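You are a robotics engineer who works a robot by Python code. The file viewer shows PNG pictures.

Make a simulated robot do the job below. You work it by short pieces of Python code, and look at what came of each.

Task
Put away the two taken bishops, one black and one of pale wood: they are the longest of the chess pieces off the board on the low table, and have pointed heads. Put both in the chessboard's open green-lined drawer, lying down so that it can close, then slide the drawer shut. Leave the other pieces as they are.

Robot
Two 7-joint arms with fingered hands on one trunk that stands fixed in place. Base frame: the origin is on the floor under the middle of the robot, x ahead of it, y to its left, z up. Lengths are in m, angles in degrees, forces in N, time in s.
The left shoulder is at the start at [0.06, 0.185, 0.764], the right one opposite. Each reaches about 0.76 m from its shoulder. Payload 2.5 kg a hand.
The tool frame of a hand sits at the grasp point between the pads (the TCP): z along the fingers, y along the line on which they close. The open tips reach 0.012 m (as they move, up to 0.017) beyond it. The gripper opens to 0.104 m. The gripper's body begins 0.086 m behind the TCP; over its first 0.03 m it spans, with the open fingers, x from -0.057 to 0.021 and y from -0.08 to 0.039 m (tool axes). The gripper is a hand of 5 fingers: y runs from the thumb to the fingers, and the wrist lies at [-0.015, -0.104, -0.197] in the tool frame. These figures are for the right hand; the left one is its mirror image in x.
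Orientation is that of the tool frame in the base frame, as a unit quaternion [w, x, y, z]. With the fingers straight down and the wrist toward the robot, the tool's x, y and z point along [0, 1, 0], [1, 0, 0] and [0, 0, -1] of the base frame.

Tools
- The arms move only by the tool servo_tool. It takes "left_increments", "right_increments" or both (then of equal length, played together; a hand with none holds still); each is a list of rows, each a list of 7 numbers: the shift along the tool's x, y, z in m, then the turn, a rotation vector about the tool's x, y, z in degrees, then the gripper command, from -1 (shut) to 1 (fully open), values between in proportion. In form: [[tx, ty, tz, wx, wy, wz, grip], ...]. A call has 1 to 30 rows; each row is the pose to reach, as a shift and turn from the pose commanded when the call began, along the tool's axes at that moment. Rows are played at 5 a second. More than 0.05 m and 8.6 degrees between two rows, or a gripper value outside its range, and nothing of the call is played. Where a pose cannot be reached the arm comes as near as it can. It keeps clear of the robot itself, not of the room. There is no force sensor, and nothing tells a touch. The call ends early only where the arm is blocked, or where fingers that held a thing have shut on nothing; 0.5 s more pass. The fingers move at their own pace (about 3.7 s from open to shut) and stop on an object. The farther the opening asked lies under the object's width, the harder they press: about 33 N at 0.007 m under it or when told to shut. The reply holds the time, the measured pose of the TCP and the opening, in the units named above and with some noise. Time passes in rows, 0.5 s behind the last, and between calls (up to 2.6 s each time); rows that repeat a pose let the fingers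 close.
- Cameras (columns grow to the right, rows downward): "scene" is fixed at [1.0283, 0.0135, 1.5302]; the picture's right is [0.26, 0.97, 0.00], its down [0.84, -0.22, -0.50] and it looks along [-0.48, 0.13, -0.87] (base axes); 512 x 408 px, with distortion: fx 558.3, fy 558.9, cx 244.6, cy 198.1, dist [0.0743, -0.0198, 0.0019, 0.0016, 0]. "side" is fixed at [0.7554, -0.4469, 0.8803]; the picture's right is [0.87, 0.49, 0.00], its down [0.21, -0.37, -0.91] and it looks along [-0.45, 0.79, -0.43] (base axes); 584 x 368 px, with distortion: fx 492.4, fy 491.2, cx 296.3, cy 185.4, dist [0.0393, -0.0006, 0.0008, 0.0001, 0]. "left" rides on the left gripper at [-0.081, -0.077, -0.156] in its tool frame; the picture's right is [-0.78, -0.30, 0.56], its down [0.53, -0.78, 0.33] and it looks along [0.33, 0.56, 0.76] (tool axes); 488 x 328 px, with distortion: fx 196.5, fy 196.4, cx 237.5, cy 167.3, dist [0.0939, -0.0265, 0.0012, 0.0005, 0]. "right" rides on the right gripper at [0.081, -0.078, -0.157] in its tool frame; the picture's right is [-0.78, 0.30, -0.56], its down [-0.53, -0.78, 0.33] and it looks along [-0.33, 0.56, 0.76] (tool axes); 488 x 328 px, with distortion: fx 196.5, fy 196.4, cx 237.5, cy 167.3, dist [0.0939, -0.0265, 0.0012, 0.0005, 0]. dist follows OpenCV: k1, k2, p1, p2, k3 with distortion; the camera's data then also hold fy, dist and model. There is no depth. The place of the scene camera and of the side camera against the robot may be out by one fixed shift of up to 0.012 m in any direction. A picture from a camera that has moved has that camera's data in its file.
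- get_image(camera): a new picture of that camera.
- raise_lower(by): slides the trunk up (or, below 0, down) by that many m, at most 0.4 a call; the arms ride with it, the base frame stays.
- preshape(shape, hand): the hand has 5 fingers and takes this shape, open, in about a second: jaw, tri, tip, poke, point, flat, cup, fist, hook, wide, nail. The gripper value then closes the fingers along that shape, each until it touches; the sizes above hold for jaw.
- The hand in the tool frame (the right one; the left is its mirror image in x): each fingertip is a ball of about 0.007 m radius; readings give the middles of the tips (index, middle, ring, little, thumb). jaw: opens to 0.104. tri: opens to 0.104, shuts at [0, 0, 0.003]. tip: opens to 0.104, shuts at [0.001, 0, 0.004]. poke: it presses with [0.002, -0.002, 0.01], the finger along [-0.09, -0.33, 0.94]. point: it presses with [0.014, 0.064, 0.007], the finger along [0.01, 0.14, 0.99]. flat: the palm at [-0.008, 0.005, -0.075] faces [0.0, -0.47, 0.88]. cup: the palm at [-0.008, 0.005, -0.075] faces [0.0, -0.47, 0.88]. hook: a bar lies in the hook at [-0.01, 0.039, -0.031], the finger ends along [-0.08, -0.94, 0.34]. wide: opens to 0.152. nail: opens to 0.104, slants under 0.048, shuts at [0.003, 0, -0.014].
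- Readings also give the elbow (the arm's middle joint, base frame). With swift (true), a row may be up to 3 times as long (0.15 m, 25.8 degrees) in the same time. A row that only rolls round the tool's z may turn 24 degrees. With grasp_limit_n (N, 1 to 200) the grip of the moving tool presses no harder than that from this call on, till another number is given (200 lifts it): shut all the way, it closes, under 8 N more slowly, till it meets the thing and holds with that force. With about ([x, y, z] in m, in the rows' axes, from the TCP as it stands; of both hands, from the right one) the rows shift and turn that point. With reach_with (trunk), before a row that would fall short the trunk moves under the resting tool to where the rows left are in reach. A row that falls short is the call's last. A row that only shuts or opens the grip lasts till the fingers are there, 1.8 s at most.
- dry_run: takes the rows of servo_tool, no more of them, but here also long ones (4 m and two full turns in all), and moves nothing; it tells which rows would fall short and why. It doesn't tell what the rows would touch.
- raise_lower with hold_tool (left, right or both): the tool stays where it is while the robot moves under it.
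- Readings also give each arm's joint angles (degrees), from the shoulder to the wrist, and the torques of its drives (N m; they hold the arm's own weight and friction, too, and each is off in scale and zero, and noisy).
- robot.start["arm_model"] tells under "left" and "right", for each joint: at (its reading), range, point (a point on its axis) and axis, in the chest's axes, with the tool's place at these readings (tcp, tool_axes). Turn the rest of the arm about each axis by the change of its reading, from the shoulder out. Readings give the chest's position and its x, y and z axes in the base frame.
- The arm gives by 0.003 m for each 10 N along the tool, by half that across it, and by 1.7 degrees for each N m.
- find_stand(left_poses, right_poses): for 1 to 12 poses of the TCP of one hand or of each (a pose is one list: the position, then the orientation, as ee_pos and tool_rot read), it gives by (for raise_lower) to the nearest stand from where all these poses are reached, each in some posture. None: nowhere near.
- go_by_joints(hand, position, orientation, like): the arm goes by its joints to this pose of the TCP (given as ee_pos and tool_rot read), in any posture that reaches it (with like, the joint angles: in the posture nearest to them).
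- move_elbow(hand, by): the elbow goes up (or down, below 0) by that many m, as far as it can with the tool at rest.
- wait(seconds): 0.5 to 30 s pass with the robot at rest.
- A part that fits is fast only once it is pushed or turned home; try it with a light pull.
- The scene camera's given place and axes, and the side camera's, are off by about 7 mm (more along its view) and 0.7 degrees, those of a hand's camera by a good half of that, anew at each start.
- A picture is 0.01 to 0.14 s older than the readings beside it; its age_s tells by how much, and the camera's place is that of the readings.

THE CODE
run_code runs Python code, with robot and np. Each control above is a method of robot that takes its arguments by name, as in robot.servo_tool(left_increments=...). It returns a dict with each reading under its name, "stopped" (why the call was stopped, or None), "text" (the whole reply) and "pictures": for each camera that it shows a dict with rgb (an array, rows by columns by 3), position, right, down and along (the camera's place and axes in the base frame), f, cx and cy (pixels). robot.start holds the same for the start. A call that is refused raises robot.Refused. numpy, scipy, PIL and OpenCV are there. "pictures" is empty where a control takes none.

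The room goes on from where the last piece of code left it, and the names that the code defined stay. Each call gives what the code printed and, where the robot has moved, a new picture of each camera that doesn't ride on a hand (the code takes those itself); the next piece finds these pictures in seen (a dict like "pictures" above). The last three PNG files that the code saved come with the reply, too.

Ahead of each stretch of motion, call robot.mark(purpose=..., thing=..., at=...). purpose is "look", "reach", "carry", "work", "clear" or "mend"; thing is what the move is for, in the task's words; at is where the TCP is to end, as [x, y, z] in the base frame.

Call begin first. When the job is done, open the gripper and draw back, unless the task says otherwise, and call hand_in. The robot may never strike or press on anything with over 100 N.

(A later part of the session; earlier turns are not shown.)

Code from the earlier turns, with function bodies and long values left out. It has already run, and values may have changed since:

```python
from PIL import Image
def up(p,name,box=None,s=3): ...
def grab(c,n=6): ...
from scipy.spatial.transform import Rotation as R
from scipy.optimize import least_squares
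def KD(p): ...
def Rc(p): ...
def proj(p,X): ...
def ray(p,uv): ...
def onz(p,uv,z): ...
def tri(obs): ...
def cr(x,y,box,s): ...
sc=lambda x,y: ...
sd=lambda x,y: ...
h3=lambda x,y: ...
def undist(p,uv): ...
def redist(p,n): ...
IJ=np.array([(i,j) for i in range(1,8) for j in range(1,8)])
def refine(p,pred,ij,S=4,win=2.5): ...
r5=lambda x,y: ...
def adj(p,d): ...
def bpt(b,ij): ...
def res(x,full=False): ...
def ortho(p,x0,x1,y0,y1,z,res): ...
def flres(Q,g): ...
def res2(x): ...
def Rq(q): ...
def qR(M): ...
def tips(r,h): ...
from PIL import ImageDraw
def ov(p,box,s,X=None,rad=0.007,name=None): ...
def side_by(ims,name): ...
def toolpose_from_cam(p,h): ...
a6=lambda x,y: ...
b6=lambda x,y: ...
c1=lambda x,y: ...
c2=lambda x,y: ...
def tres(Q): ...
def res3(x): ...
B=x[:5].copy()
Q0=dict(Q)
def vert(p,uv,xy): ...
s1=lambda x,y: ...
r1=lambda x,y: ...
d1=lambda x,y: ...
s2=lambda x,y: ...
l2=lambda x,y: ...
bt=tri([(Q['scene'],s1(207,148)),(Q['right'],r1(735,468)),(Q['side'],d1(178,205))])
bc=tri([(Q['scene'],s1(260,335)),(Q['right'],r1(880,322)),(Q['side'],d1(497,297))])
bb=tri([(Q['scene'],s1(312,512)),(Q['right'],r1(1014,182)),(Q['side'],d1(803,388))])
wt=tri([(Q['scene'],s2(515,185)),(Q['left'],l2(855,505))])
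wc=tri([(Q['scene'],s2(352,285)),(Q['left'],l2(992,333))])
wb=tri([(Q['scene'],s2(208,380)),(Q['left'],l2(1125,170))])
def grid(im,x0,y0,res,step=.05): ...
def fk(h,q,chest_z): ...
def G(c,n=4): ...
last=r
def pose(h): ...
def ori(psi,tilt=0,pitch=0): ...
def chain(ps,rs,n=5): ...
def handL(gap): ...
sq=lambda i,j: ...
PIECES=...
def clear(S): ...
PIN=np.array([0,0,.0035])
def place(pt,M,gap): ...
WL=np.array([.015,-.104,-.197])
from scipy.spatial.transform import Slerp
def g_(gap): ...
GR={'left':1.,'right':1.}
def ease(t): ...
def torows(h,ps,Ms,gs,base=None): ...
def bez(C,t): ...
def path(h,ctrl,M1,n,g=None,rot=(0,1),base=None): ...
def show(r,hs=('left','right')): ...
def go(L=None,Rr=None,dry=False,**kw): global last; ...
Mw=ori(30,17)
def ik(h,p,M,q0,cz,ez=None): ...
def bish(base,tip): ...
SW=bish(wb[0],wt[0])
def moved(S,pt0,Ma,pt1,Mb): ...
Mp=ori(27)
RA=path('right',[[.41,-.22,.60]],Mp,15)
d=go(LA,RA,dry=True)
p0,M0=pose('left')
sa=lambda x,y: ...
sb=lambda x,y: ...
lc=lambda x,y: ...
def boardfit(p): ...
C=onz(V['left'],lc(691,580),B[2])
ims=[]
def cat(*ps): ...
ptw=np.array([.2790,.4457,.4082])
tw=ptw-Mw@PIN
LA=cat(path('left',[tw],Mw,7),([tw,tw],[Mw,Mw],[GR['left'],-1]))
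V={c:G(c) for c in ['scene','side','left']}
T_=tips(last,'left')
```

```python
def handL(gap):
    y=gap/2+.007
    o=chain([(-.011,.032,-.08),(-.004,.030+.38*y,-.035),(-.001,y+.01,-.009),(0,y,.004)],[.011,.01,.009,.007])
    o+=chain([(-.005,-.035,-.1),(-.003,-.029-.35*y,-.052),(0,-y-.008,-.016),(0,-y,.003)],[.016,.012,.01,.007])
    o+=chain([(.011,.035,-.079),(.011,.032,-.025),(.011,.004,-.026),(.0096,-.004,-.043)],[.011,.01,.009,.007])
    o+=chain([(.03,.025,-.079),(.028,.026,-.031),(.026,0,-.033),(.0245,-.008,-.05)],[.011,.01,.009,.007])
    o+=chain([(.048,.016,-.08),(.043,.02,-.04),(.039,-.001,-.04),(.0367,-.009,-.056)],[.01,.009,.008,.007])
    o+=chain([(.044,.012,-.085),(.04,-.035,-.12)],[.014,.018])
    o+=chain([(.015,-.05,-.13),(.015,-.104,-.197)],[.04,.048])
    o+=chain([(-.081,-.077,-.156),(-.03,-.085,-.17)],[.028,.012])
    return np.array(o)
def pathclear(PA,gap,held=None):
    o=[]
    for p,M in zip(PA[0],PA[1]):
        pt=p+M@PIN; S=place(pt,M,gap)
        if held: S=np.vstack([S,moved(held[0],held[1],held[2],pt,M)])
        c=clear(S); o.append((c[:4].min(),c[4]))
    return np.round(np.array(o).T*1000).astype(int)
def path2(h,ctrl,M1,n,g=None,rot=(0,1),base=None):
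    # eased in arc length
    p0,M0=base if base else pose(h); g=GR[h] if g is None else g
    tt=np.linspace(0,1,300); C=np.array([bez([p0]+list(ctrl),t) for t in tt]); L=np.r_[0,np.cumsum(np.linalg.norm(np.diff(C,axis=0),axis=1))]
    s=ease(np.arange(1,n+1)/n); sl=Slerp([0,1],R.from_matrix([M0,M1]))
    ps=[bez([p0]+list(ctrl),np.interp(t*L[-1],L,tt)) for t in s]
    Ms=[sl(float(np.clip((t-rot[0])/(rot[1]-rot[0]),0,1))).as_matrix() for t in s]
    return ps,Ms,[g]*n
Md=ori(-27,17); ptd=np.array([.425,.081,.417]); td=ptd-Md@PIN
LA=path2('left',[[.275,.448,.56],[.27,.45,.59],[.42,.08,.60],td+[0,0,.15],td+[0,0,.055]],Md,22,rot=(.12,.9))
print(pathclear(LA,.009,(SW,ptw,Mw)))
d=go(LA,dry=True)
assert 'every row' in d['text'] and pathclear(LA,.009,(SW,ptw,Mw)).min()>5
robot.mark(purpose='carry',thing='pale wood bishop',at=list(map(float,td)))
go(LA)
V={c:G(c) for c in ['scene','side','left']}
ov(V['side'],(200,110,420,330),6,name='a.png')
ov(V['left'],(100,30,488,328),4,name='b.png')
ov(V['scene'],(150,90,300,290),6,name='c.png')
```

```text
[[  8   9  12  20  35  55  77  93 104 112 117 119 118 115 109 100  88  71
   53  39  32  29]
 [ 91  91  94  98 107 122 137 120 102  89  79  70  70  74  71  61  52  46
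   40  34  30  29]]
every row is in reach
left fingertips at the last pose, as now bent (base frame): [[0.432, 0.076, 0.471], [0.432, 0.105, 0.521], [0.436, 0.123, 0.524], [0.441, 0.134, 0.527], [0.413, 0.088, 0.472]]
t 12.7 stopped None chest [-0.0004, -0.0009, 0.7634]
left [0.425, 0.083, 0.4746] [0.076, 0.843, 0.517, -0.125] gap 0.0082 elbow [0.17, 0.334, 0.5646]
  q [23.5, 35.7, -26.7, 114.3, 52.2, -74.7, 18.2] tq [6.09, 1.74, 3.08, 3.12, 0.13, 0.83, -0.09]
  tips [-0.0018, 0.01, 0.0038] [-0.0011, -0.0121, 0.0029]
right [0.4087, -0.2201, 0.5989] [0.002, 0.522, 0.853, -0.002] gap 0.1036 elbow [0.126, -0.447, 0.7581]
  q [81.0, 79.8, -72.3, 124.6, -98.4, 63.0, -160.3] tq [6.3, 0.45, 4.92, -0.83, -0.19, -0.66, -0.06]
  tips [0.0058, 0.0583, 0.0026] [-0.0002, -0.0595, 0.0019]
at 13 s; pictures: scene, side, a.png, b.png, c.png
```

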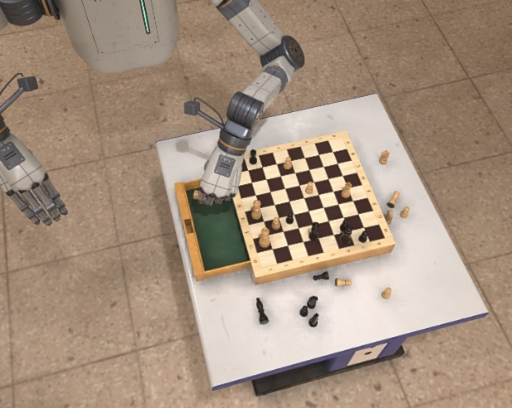

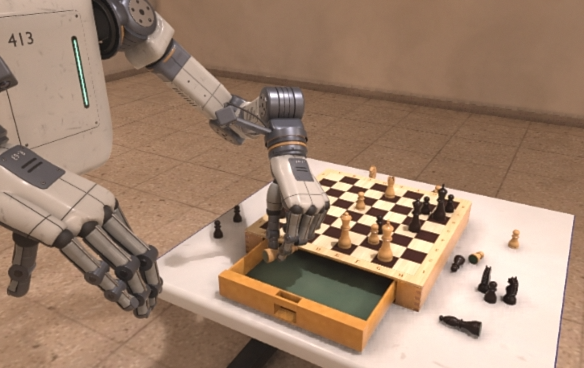

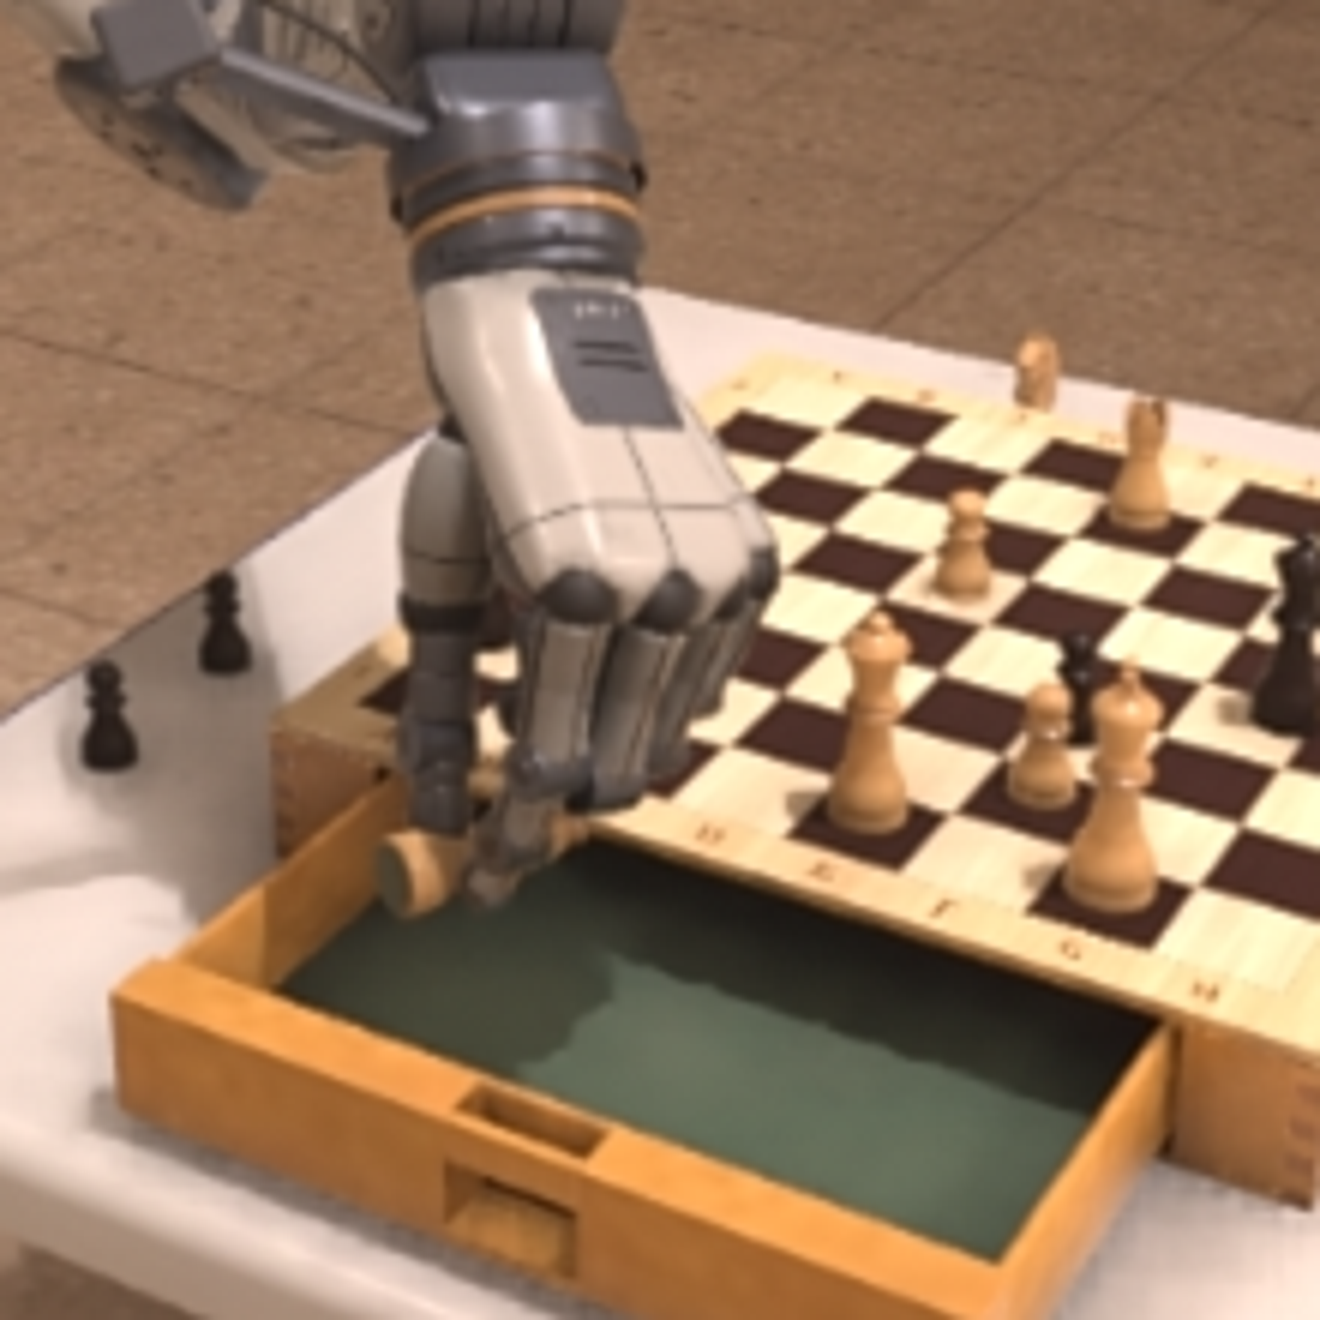

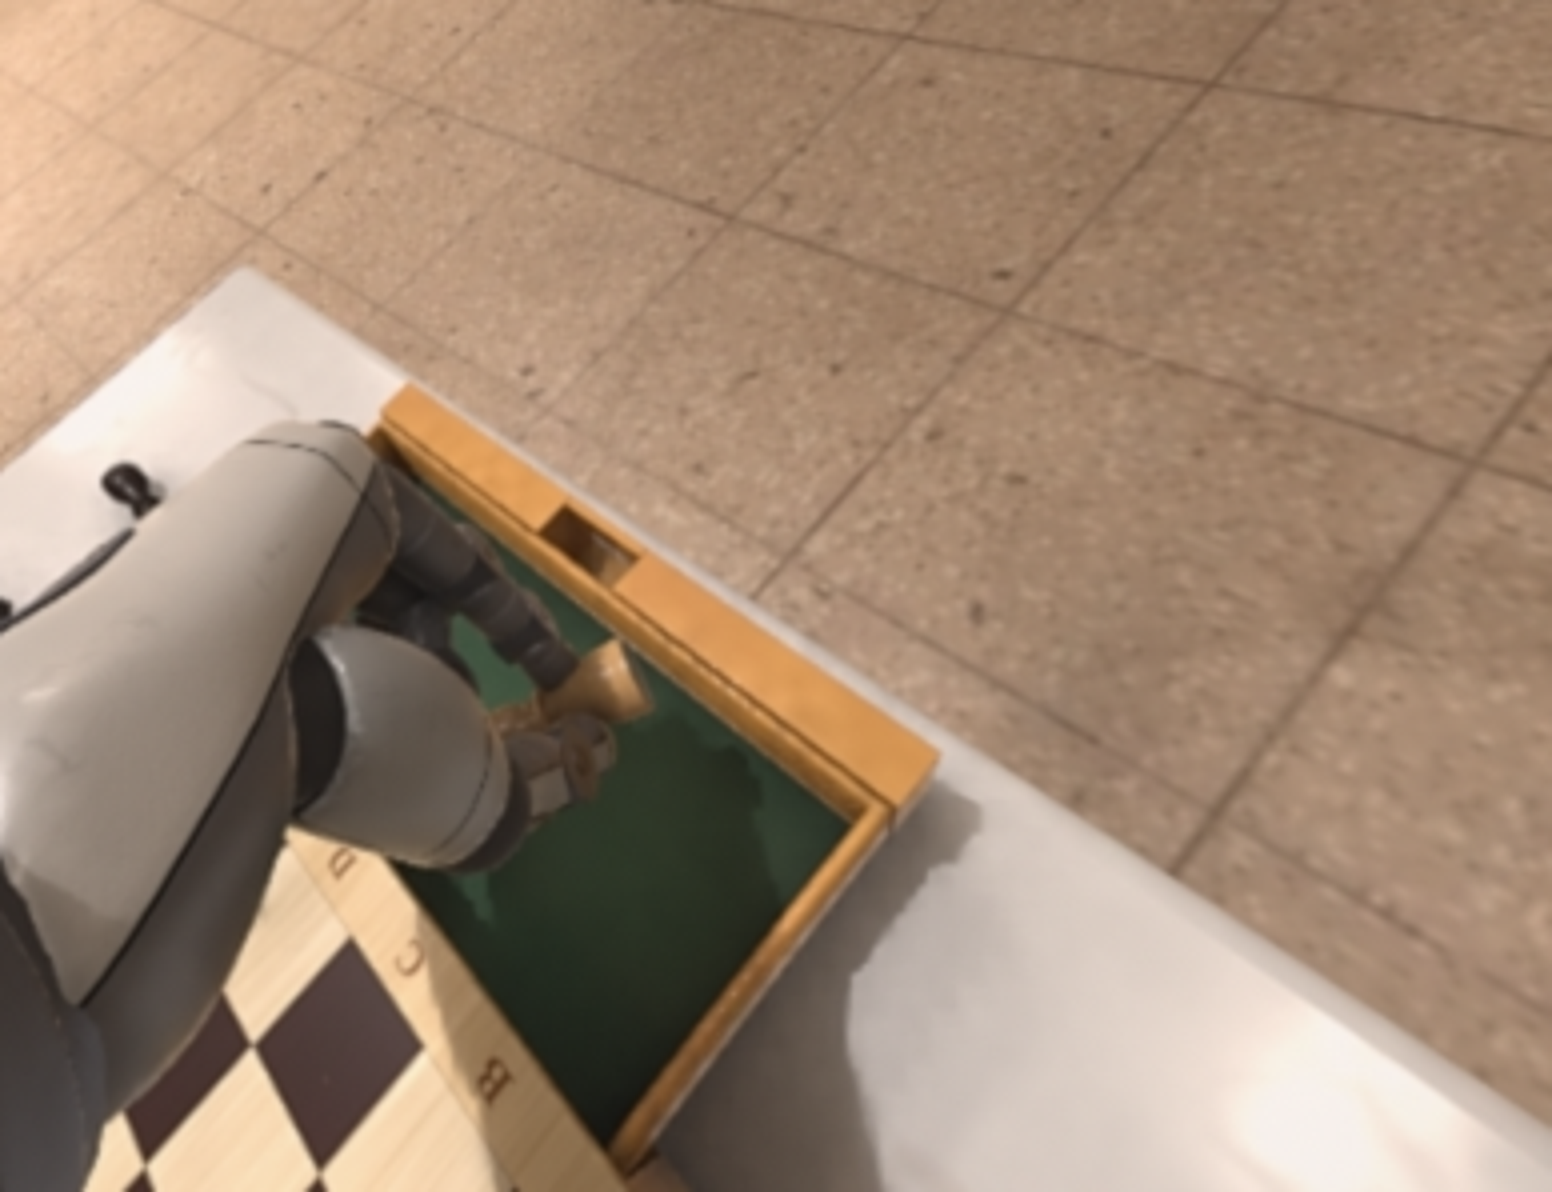

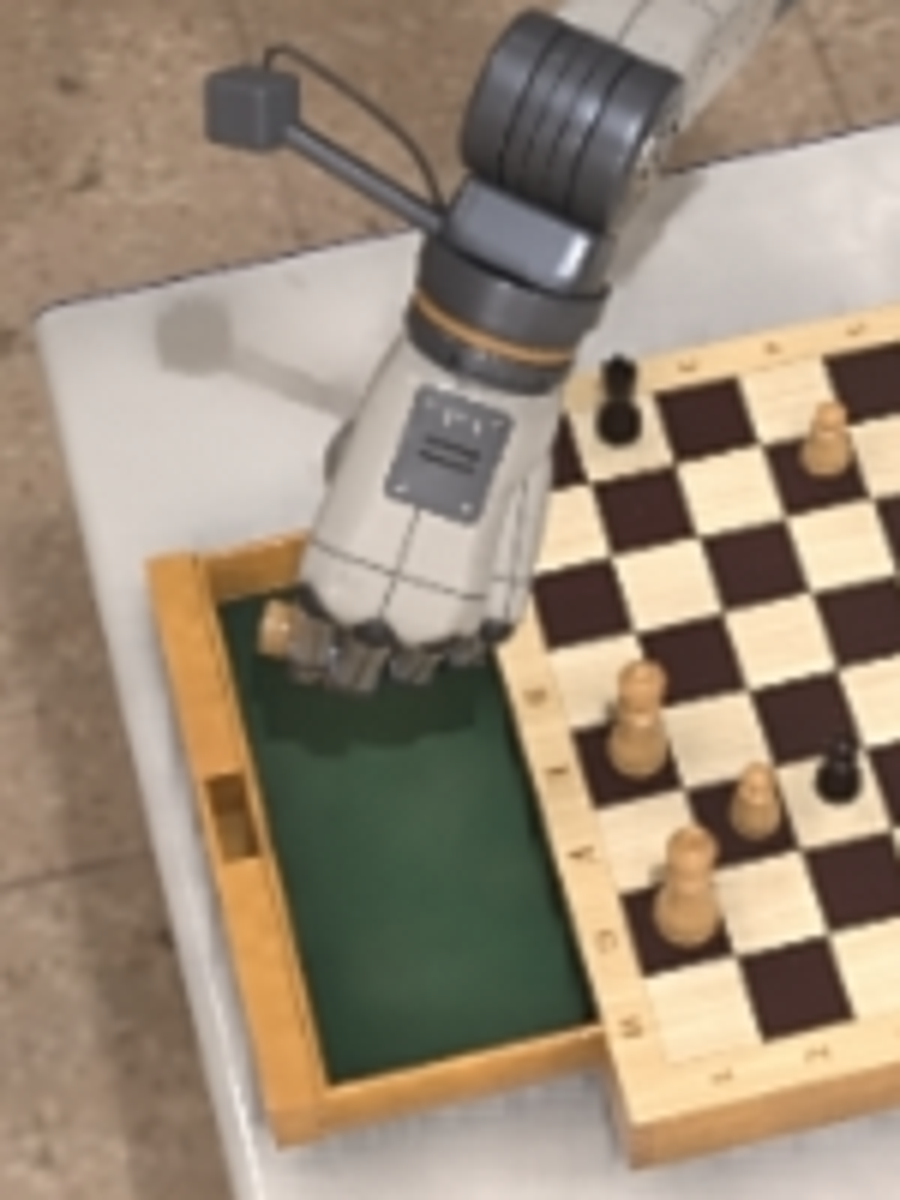

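```python
p0,M0=pose('left')
sa=lambda x,y:cr(x,y,(200,110),6); lc=lambda x,y:cr(x,y,(100,30),4); sb=lambda x,y:cr(x,y,(150,90),6)
print('front near top',tri([(V['side'],sa(111,990)),(V['left'],lc(941,754)),(V['scene'],sb(146,560))]))
print('front far top',tri([(Q0['side'],sd(731,800)),(V['left'],lc(411,383)),(Q0['right'],r5(783,746))]))
print('inner near wall top',[onz(V['left'],lc(*u),.438) for u in [(868,806),(612,1142)]])
for z in (.406,.409,.412):
    print(z,'near edge side',onz(V['side'],sa(283,985),z),onz(V['side'],sa(370,908),z),'scene',onz(V['scene'],sb(219,603),z),'front edge left',onz(V['left'],lc(850,822),z),'far edge right',onz(Q0['right'],r5(690,757),z))
print('base',tri([(V['side'],sa(393,878)),(V['left'],lc(636,672))]))
for n,a,b in [('mMCP',(668,600),(373,628)),('rMCP',(730,597),(455,632)),('lMCP',(760,570),(495,630)),('mPIP',(612,790),(355,675)),('rPIP',(668,755),(415,665)),('lPIP',(705,700),(467,652))]:
    X,e=tri([(V['side'],sa(*a)),(V['scene'],sb(*b))]); print(n,(X-p0)@M0,e)
def ovS(p,box,s,S):
    im=ov(p,box,s); d=ImageDraw.Draw(im)
    for r_ in S:
        u=(proj(p,r_[:3])[0]+.5-box[:2])*s; k=r_[3]/((r_[:3]-p['position'])@p['along'])*p['f']*s
        d.ellipse([u[0]-k,u[1]-k,u[0]+k,u[1]+k],outline=(0,255,255))
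    return im
S=place(p0+M0@PIN,M0,.008); S=S[sorted(set(list(range(0,len(S),5))+list(range(4,len(S),5))))]
side_by([ovS(V['side'],(240,140,340,275),7,S),ovS(V['scene'],(170,90,270,225),7,S)],'a.png')
```

```text
front near top (array([0.3533, 0.0282, 0.4396]), [array([0.1, 0.2]), array([-0.1, -0.1]), array([-0. , -0.2])])
front far top (array([0.585 , 0.0248, 0.4393]), [array([0.1, 0.3]), array([-0.4, -0.3]), array([-0.2,  0.4])])
inner near wall top [array([0.3587, 0.0495, 0.438 ]), array([0.3594, 0.1461, 0.438 ])]
0.406 near edge side [0.3605 0.0893 0.406 ] [0.3608 0.1312 0.406 ] scene [0.3593 0.0522 0.406 ] front edge left [0.3629 0.0504 0.406 ] far edge right [0.5771 0.0485 0.406 ]
0.409 near edge side [0.363  0.0859 0.409 ] [0.3633 0.1276 0.409 ] scene [0.3612 0.052  0.409 ] front edge left [0.3626 0.0509 0.409 ] far edge right [0.5762 0.0485 0.409 ]
0.412 near edge side [0.3655 0.0825 0.412 ] [0.3658 0.1239 0.412 ] scene [0.363  0.0519 0.412 ] front edge left [0.3623 0.0513 0.412 ] far edge right [0.5753 0.0486 0.412 ]
base (array([0.4137, 0.0645, 0.4717]), [array([ 0.1, -0. ]), array([0.1, 0. ])])
mMCP [ 0.0086  0.0357 -0.0814] [array([-0.4, -0.3]), array([0.1, 0.3])]
rMCP [ 0.0365  0.0253 -0.078 ] [array([-0.4, -0.3]), array([0.1, 0.3])]
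lMCP [ 0.0483  0.0215 -0.083 ] [array([0.2, 0.1]), array([-0.1, -0.2])]
mPIP [ 0.013   0.0279 -0.0291] [array([-0.9, -0.6]), array([0.3, 0.7])]
rPIP [ 0.0325  0.0207 -0.035 ] [array([-1.5, -1. ]), array([0.4, 1.2])]
lPIP [ 0.0471  0.0139 -0.0457] [array([-0.8, -0.5]), array([0.2, 0.6])]
at 13 s; pictures: a.png
```

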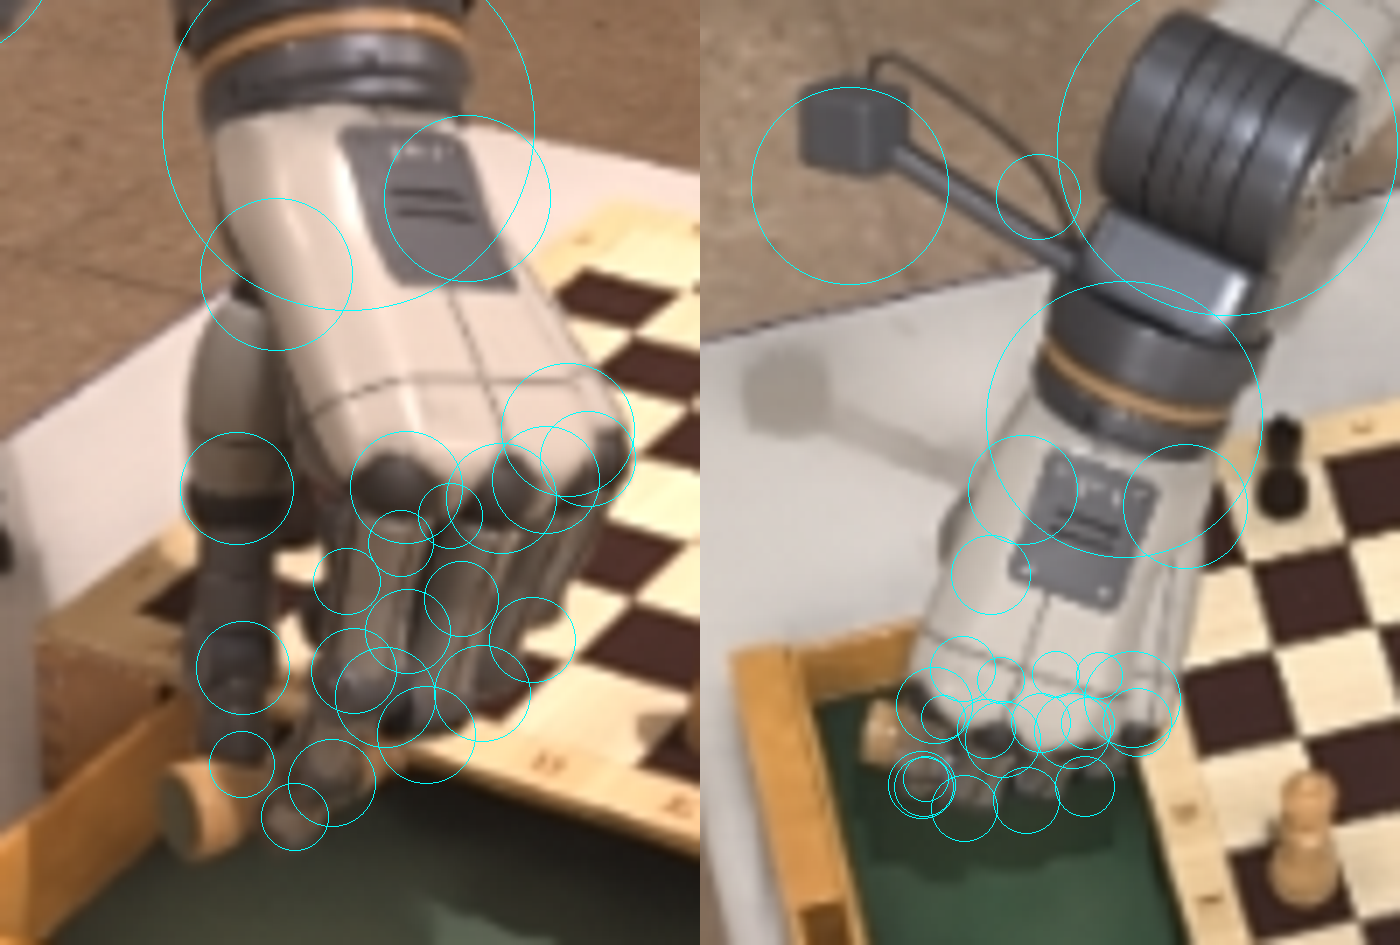

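```python
td=np.array([.425,.083,.4178])
robot.mark(purpose='carry',thing='pale wood bishop',at=list(map(float,td)))
go(path('left',[td],Md,7))
Va={c:G(c) for c in ['side','left']}
robot.mark(purpose='clear',thing='pale wood bishop',at=list(map(float,td+[0,0,.07])))
g=g_(.028)
go(cat(([td],[Md],[g]),path('left',[td+[0,0,.07]],Md,6,g)))
V={c:G(c) for c in ['scene','side','left']}
side_by([ov(Va['side'],(210,170,350,330),6),ov(V['side'],(210,170,350,330),6)],'a.png')
side_by([ov(Va['left'],(170,130,330,270),5),ov(V['left'],(170,130,330,270),5)],'b.png')
```

```text
t 14.6 stopped None chest [-0.0005, -0.0009, 0.7635]
left [0.4247, 0.0845, 0.4206] [0.078, 0.844, 0.517, -0.124] gap 0.0081 elbow [0.1458, 0.3284, 0.5524]
  q [18.0, 34.6, -28.8, 108.3, 49.2, -65.6, 13.0] tq [4.13, 2.61, 2.11, 2.84, -0.01, 0.31, -0.1]
  tips [-0.0018, 0.01, 0.0038] [-0.0011, -0.0121, 0.0029]
right [0.4086, -0.2201, 0.599] [0.002, 0.521, 0.854, -0.002] gap 0.1036 elbow [0.126, -0.447, 0.7581]
  q [81.0, 79.8, -72.3, 124.6, -98.4, 63.0, -160.3] tq [6.02, 0.51, 4.94, -0.87, -0.18, -0.68, -0.06]
  tips [0.0058, 0.0583, 0.0026] [-0.0002, -0.0595, 0.0019]
t 16.4 stopped None chest [-0.0004, -0.0009, 0.7634]
left [0.4246, 0.0814, 0.4848] [0.077, 0.843, 0.517, -0.125] gap 0.0289 elbow [0.17, 0.3369, 0.5645]
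  q [25.0, 35.7, -26.7, 115.2, 52.7, -76.3, 19.5] tq [6.78, 2.24, 3.32, 3.11, 0.22, 0.7, -0.07]
  tips [0.0, 0.0214, 0.0036] [0.0001, -0.0225, 0.0029]
right [0.4087, -0.2201, 0.5989] [0.002, 0.521, 0.854, -0.002] gap 0.1036 elbow [0.126, -0.447, 0.7581]
  q [81.0, 79.8, -72.3, 124.6, -98.3, 63.0, -160.3] tq [6.17, 0.47, 5.07, -0.82, -0.19, -0.68, -0.07]
  tips [0.0058, 0.0583, 0.0026] [-0.0002, -0.0595, 0.0019]
at 16 s; pictures: scene, side, a.png, b.png
```

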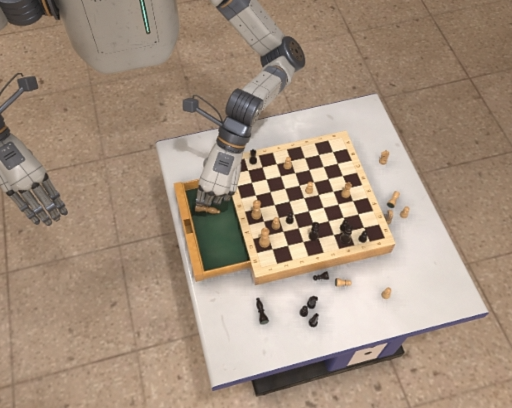

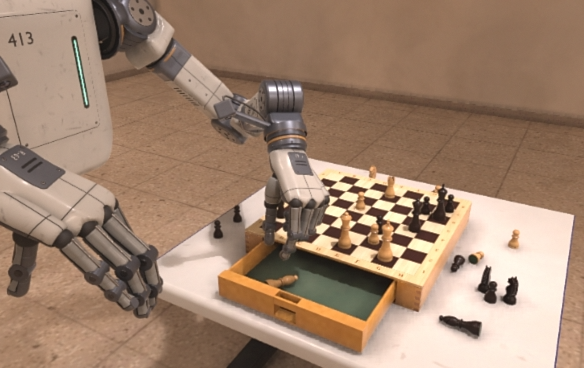

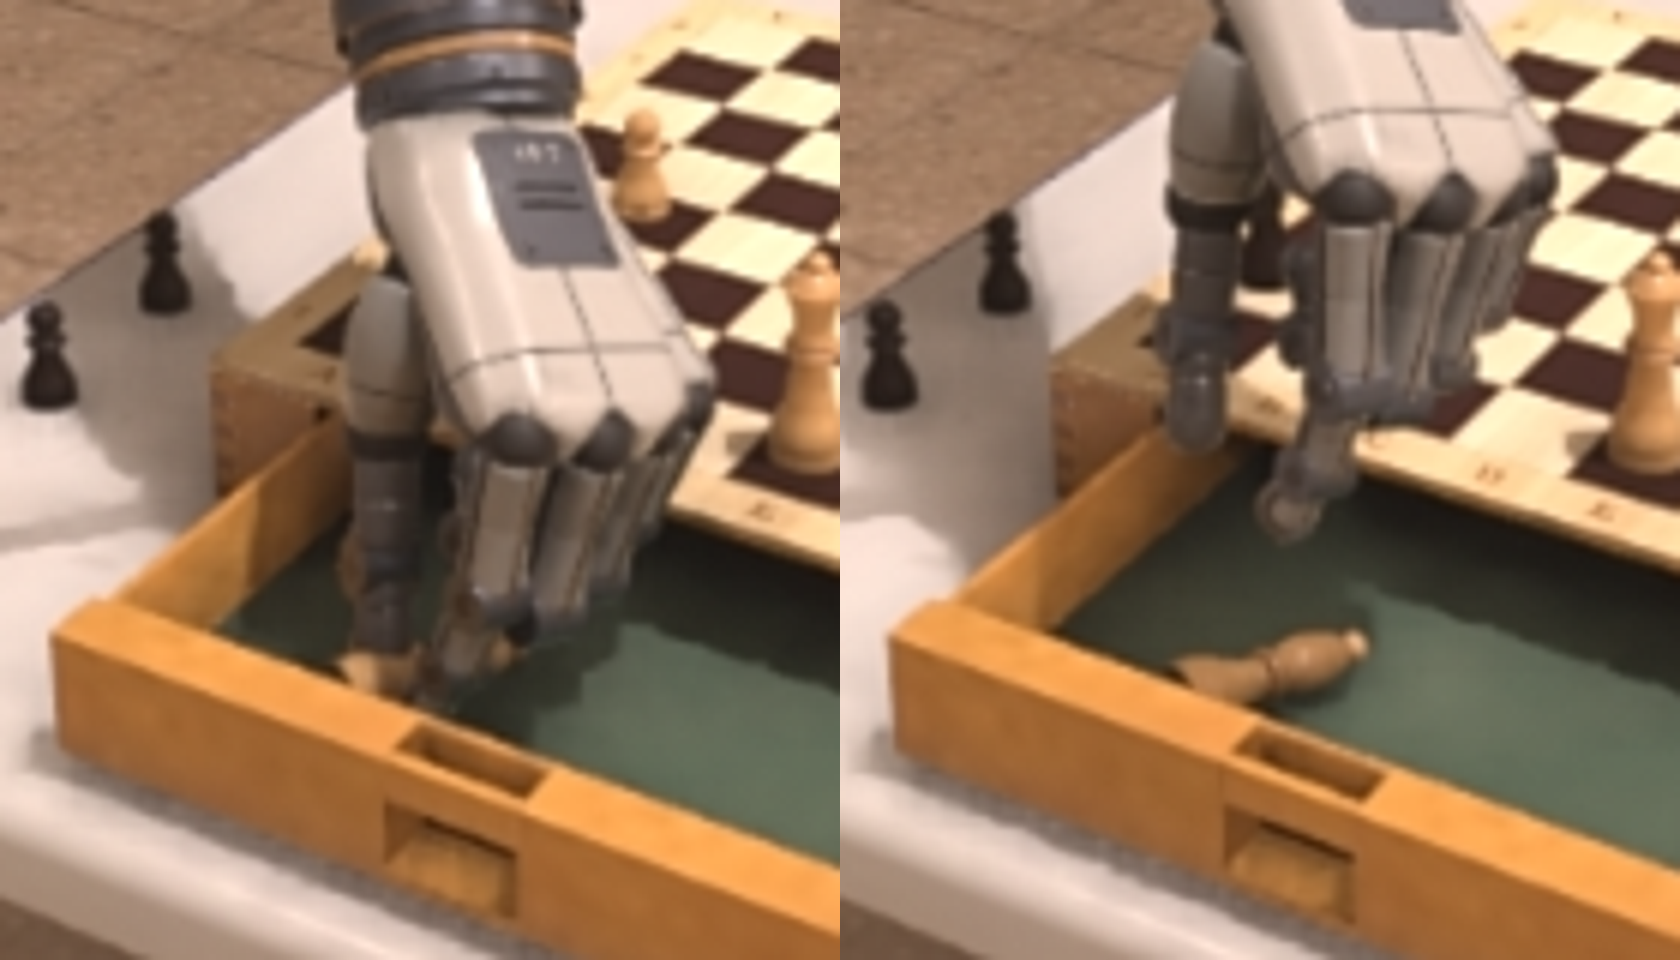

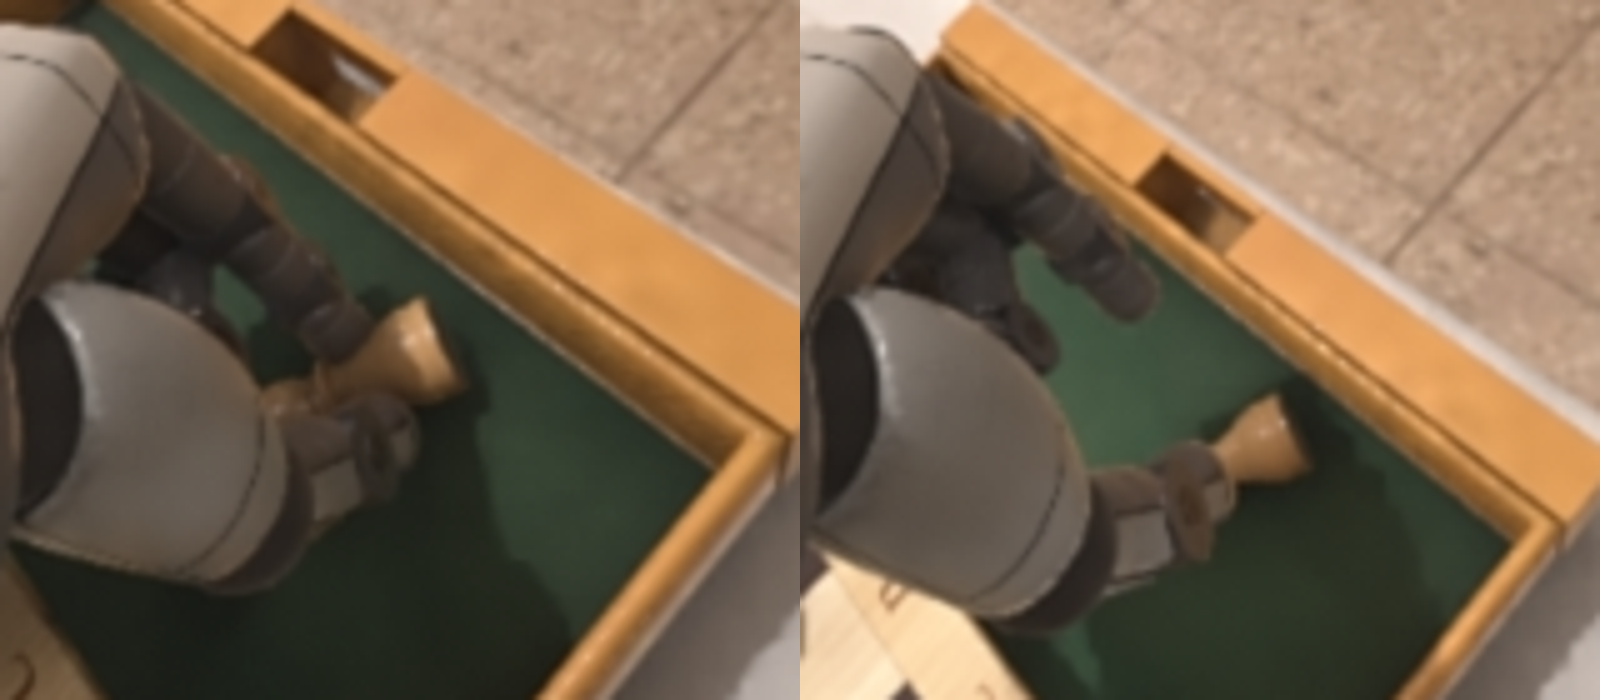

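```python
def handL(gap):
    y=gap/2+.007
    o=chain([(-.011,.032,-.08),(-.004,.030+.38*y,-.035),(-.001,y+.01,-.009),(0,y,.004)],[.011,.01,.009,.007])
    o+=chain([(-.005,-.035,-.1),(-.003,-.029-.35*y,-.052),(0,-y-.008,-.016),(0,-y,.003)],[.016,.012,.01,.007])
    o+=chain([(.011,.035,-.08),(.011,.031,-.028),(.011,.004,-.028),(.0096,-.004,-.043)],[.011,.01,.009,.007])
    o+=chain([(.032,.025,-.079),(.029,.023,-.034),(.026,-.002,-.035),(.0245,-.008,-.05)],[.011,.01,.009,.007])
    o+=chain([(.048,.018,-.081),(.044,.016,-.044),(.039,-.003,-.043),(.0367,-.009,-.056)],[.01,.009,.008,.007])
    o+=chain([(.044,.012,-.085),(.036,-.035,-.12)],[.014,.018])
    o+=chain([(.015,-.055,-.135),(.015,-.104,-.197)],[.036,.045])
    o+=chain([(-.081,-.08,-.165),(-.03,-.075,-.16)],[.024,.012])
    return np.array(o)
ptb=np.array([.6885,.1403,.4086])
for psi in (60,65,68,72,76):
  for pi in (-4,0,4):
    for t in np.arange(10,35,.5):
        M=ori(psi,t,pi); w=ptb+M@(WL-PIN)
        if np.linalg.norm(w-[.06,.185,.613])<.523: break
    print(psi,pi,t,np.round(clear(place(ptb,M,.032))*1000,1),np.round(clear(place(ptb,M,.01))*1000,1))
```

```text
60 -4 18.5 [  6.5  92.1 223.2  50.1  23.7] [  6.5  94.3 223.2  50.1  26.6]
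60 0 17.0 [  6.3  86.8 218.4  49.2  27. ] [  6.3  86.8 218.4  49.2  29.9]
60 4 16.0 [  5.6  78.7 211.7  48.   30.5] [  5.6  78.7 211.7  48.   32.1]
65 -4 20.5 [  2.4  89.2 219.9  46.   22.9] [  2.4  89.2 219.9  46.   27. ]
65 0 19.5 [  2.6  81.8 214.6  45.1  26.1] [  2.6  81.8 214.6  45.1  30.1]
65 4 18.5 [  2.1  74.1 209.   44.4  29.6] [  2.1  74.1 209.   44.4  33.4]
68 -4 21.5 [ -0.8  86.2 218.7  43.9  23. ] [ -0.8  86.2 218.7  43.9  27.1]
68 0 21.0 [ -0.   78.5 212.4  42.9  26.1] [ -0.   78.5 212.4  42.9  30.1]
68 4 20.5 [ -0.1  70.7 205.8  42.   29.4] [ -0.1  70.7 205.8  42.   33.3]
72 -4 23.5 [ -5.6  81.4 215.1  40.1  23.6] [ -5.6  81.4 215.1  40.1  27.8]
72 0 23.0 [ -4.2  74.  209.6  38.7  26.6] [ -4.2  74.  209.6  38.7  30.7]
72 4 23.0 [ -3.9  65.9 202.2  36.6  29.8] [ -3.9  65.9 202.2  36.6  32.5]
76 -4 25.5 [ -8.9  76.3 211.8  34.1  25. ] [ -8.9  76.3 211.8  34.1  28.7]
76 0 25.5 [ -7.6  68.6 205.4  32.4  27.9] [ -7.6  68.6 205.4  32.4  30. ]
76 4 25.5 [ -7.4  60.8 198.7  30.9  30.7] [ -7.4  60.8 198.7  30.9  31.3]
at 16 s; pictures: none, as the robot has not moved
```

```python
p0,M0=pose('left')
side_by([ov(V['side'],(200,70,320,170),7,p0+M0@np.array([-.081,-.08,-.165]),.02),ov(V['scene'],(165,75,285,175),7,p0+M0@np.array([-.081,-.08,-.165]),.02)],'a.png')
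PIECES[0]=(.555,.184,.514); PIECES[1]=(.4855,.187,.509)
for psi in (-55,-60,-65,-70,-75):
  for pi in (-4,0,4):
    for t in -np.arange(10,45,.5):
        M=ori(psi,t,pi); w=ptb+M@(WL-PIN)
        if np.linalg.norm(w-[.06,.185,.613])<.523: break
    print(psi,pi,t,np.round(clear(place(ptb,M,.032))*1000,1),w,place(ptb,M,.032)[-5])
```

```text
-55 -4 -23.5 [ 14.1  92.2 171.9  55.1  33.2] [0.5824 0.1765 0.6052] [0.5317 0.1175 0.5361 0.024 ]
-55 0 -21.0 [ 13.2  95.8 171.8  54.4  25.7] [0.5815 0.1923 0.6012] [0.5312 0.1278 0.5369 0.024 ]
-55 4 -18.0 [ 12.6 100.3 172.7  54.6  17.7] [0.5821 0.2091 0.5962] [0.5316 0.1393 0.5379 0.024 ]
-60 -4 -25.0 [ 13.9  86.5 166.4  54.4  24.4] [0.5816 0.1832 0.6035] [0.5275 0.1299 0.5324 0.024 ]
-60 0 -22.5 [ 13.3  90.7 167.2  54.4  16.8] [0.5821 0.1989 0.5996] [0.5278 0.1399 0.5333 0.024 ]
-60 4 -20.5 [ 12.3  94.3 166.1  54.1   9.3] [0.5813 0.2137 0.5939] [0.5273 0.1498 0.5322 0.024 ]
-65 -4 -26.0 [ 14.3  81.9 163.2  54.5  14.6] [0.5827 0.1911 0.6022] [0.5253 0.1433 0.5298 0.024 ]
-65 0 -24.5 [ 13.2  85.3 161.9  54.1   7.5] [0.5816 0.2052 0.5973] [0.5246 0.1521 0.5283 0.024 ]
-65 4 -23.0 [ 12.1  88.8 160.6  53.6   1. ] [0.5806 0.2191 0.5913] [0.5239 0.1611 0.5262 0.024 ]
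-70 -4 -28.0 [ 14.   76.5 158.3  53.4   4.8] [0.5814 0.1981 0.5995] [0.5223 0.1565 0.5247 0.024 ]
-70 0 -26.5 [ 13.3  80.4 158.2  53.3  -1. ] [0.5815 0.212  0.5947] [0.5224 0.165  0.5233 0.024 ]
-70 4 -25.5 [ 12.1  83.7 156.8  52.7  -5.8] [0.5802 0.2252 0.5883] [0.5215 0.1732 0.5199 0.024 ]
-75 -4 -29.5 [ 14.4  72.5 156.8  53.   -3.6] [0.5822 0.2061 0.5973] [0.5215 0.1705 0.5207 0.024 ]
-75 0 -29.0 [ 13.1  75.5 155.2  52.2  -7.3] [0.5804 0.219  0.5912] [0.5205 0.1781 0.5167 0.024 ]
-75 4 -28.5 [ 11.   78.8 153.7  51.6  -9.5] [0.5787 0.2315 0.5843] [0.5194 0.1855 0.5122 0.024 ]
at 16 s; pictures: a.png
```

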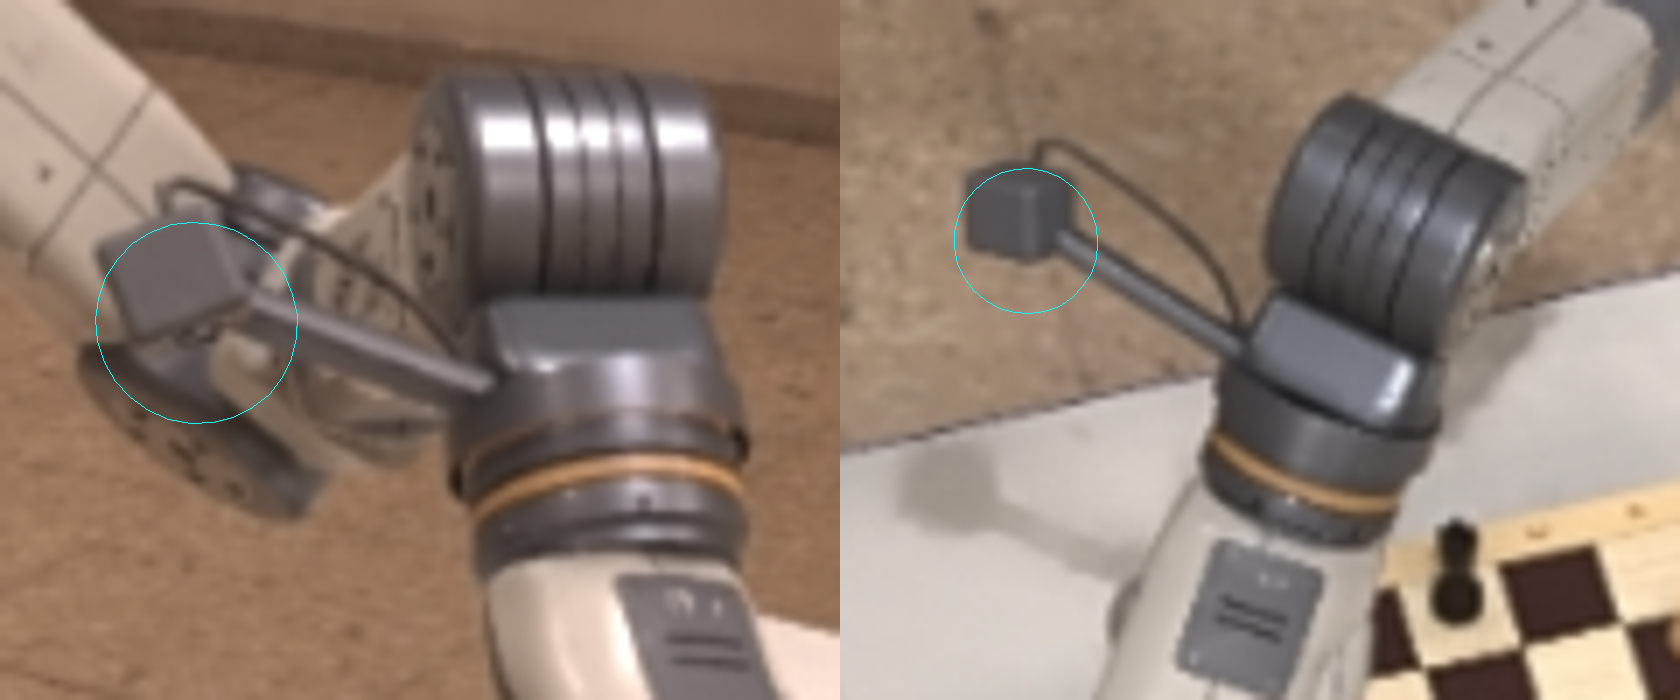

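```python
Mb=ori(-65,-26,-3); ptb=np.array([.6885,.1403,.4092]); tb=ptb-Mb@PIN
LA=path2('left',[[.44,.08,.57],[.58,.10,.60],tb+[0,0,.185]],Mb,16,g_(.034),rot=(.05,.9))
pc=pathclear(LA,.034); print(pc)
d=go(LA,dry=True)
go(cat(LA,([tb+[0,0,.15]],[Mb],[0])),dry=True)
assert 'every row' in d['text'] and pc.min()>15
robot.mark(purpose='reach',thing='black bishop',at=list(map(float,tb)))
go(LA); print(tb+[0,0,.185],qR(Mb))
```

```text
[[ 41  49  62  78  94 108 117 125 131 136 139 141 145 148 150 151]
 [ 45  48  54  65  79  80  80  81  77  81  91 103 115 125 130 132]]
every row is in reach
left fingertips at the last pose, as now bent (base frame): [[0.698, 0.121, 0.592], [0.676, 0.135, 0.644], [0.685, 0.142, 0.658], [0.691, 0.146, 0.668], [0.679, 0.161, 0.595]]
every row is in reach
left fingertips at the last pose, as now bent (base frame): [[0.698, 0.121, 0.557], [0.676, 0.135, 0.609], [0.685, 0.142, 0.623], [0.691, 0.146, 0.633], [0.679, 0.161, 0.56]]
t 19.9 stopped None chest [-0.0004, -0.0009, 0.7634]
left [0.689, 0.1389, 0.596] [-0.071, 0.953, 0.206, 0.211] gap 0.0335 elbow [0.328, 0.2177, 0.7403]
  q [81.9, 9.9, -39.6, 27.9, 59.9, -65.7, -67.7] tq [12.17, 0.33, 1.54, 3.84, 0.35, 0.71, 0.02]
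  tips [0.0001, 0.0238, 0.0041] [-0.0005, -0.025, 0.0034]
right [0.4087, -0.2201, 0.5989] [0.002, 0.521, 0.854, -0.002] gap 0.1036 elbow [0.126, -0.447, 0.7581]
  q [81.0, 79.8, -72.3, 124.6, -98.4, 63.0, -160.3] tq [6.19, 0.61, 5.03, -0.94, -0.14, -0.7, -0.07]
  tips [0.0058, 0.0583, 0.0026] [-0.0002, -0.0595, 0.0019]
[0.6872 0.1395 0.5973] [-0.07357307503701231, 0.9522221376206234, 0.20507106273965023, 0.21402304194090674]
at 20 s; pictures: scene, side
```

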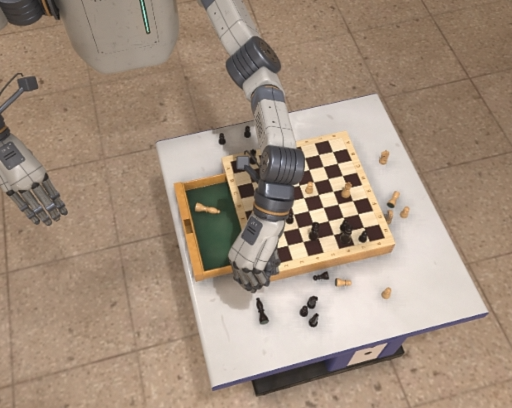

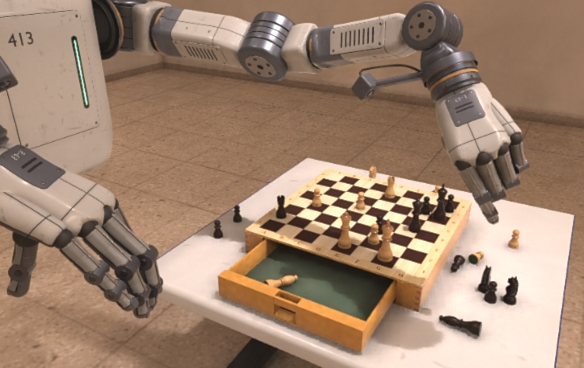

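```python
last=robot.raise_lower(by=-0.135); show(last)
V={c:G(c) for c in ['scene','side','left']}
T_=tips(last,'left')
print(boardfit(V['left']) if True else '')
ov(V['side'],(320,90,540,350),5,T_[[0,4]],name='a.png')
ov(V['left'],(130,80,370,280),6,np.vstack([T_[[0,4]],bt[0],bc[0],bb[0]]),name='b.png')
ov(V['scene'],(215,170,335,335),7,T_[[0,4]],name='c.png')
```

```text
t 22.0 stopped None chest [0.0005, 0.0006, 0.6279]
left [0.6878, 0.1392, 0.4613] [-0.071, 0.953, 0.207, 0.211] gap 0.0335 elbow [0.329, 0.2219, 0.6079]
  q [82.0, 10.1, -40.0, 28.2, 60.1, -65.8, -67.4] tq [12.16, -0.51, 1.59, 3.38, 0.41, 0.74, -0.06]
  tips [0.0001, 0.0238, 0.0041] [-0.0005, -0.025, 0.0034]
right [0.4098, -0.2195, 0.4657] [0.002, 0.522, 0.853, -0.002] gap 0.1036 elbow [0.127, -0.4478, 0.6227]
  q [82.4, 79.8, -73.6, 124.6, -98.2, 62.9, -160.2] tq [5.87, 0.21, 4.68, -0.82, -0.27, -0.74, -0.03]
  tips [0.0058, 0.0583, 0.0026] [-0.0002, -0.0595, 0.0019]
Traceback (most recent call last):
  File "code26", line 5, in <module>
    print(boardfit(V['left']) if True else '')
          ~~~~~~~~^^^^^^^^^^^
  File "code18", line 9, in boardfit
    s=least_squares(f,B[:4],x_scale=.01); return len(ob),s.x-B[:4],np.abs(s.fun).max()
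  File "code18", line 8, in <lambda>
    f=lambda b:(proj(p,bpt(np.r_[b,B[4]],list(ob.keys())))-np.array(list(ob.values()))).ravel()
                       ~~~^^^^^^^^^^^^^^^^^^^^^^^^^^^^^^^
  File "code5", line 14, in bpt
    return np.c_[b[0]+b[4]*(c*ij[:,0]-s*ij[:,1]),b[1]+b[4]*(s*ij[:,0]+c*ij[:,1]),np.full(len(ij),b[2])]
                              ~~^^^^^
IndexError: too many indices for array: array is 1-dimensional, but 2 were indexed
at 22 s; pictures: scene, side
```

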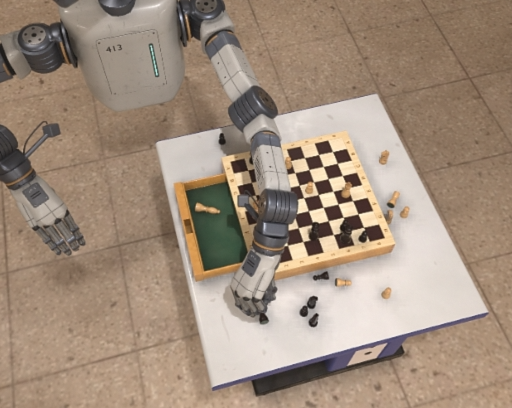

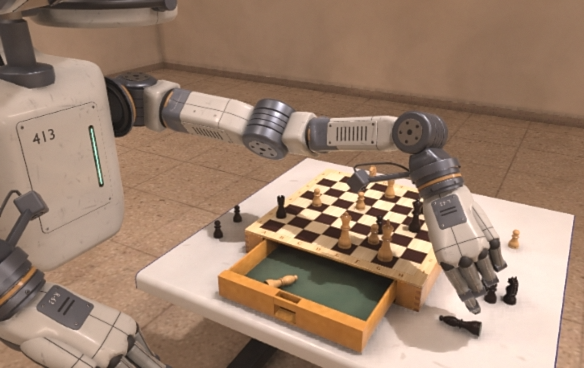

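```python
ov(V['side'],(320,90,540,350),5,T_[[0,4]],name='a.png')
ov(V['left'],(130,80,370,280),6,np.vstack([T_[[0,4]],bt[0],bc[0],bb[0]]),name='b.png')
ov(V['scene'],(215,170,335,335),7,T_[[0,4]],name='c.png')
```

```text
at 22 s; pictures: a.png, b.png, c.png
```

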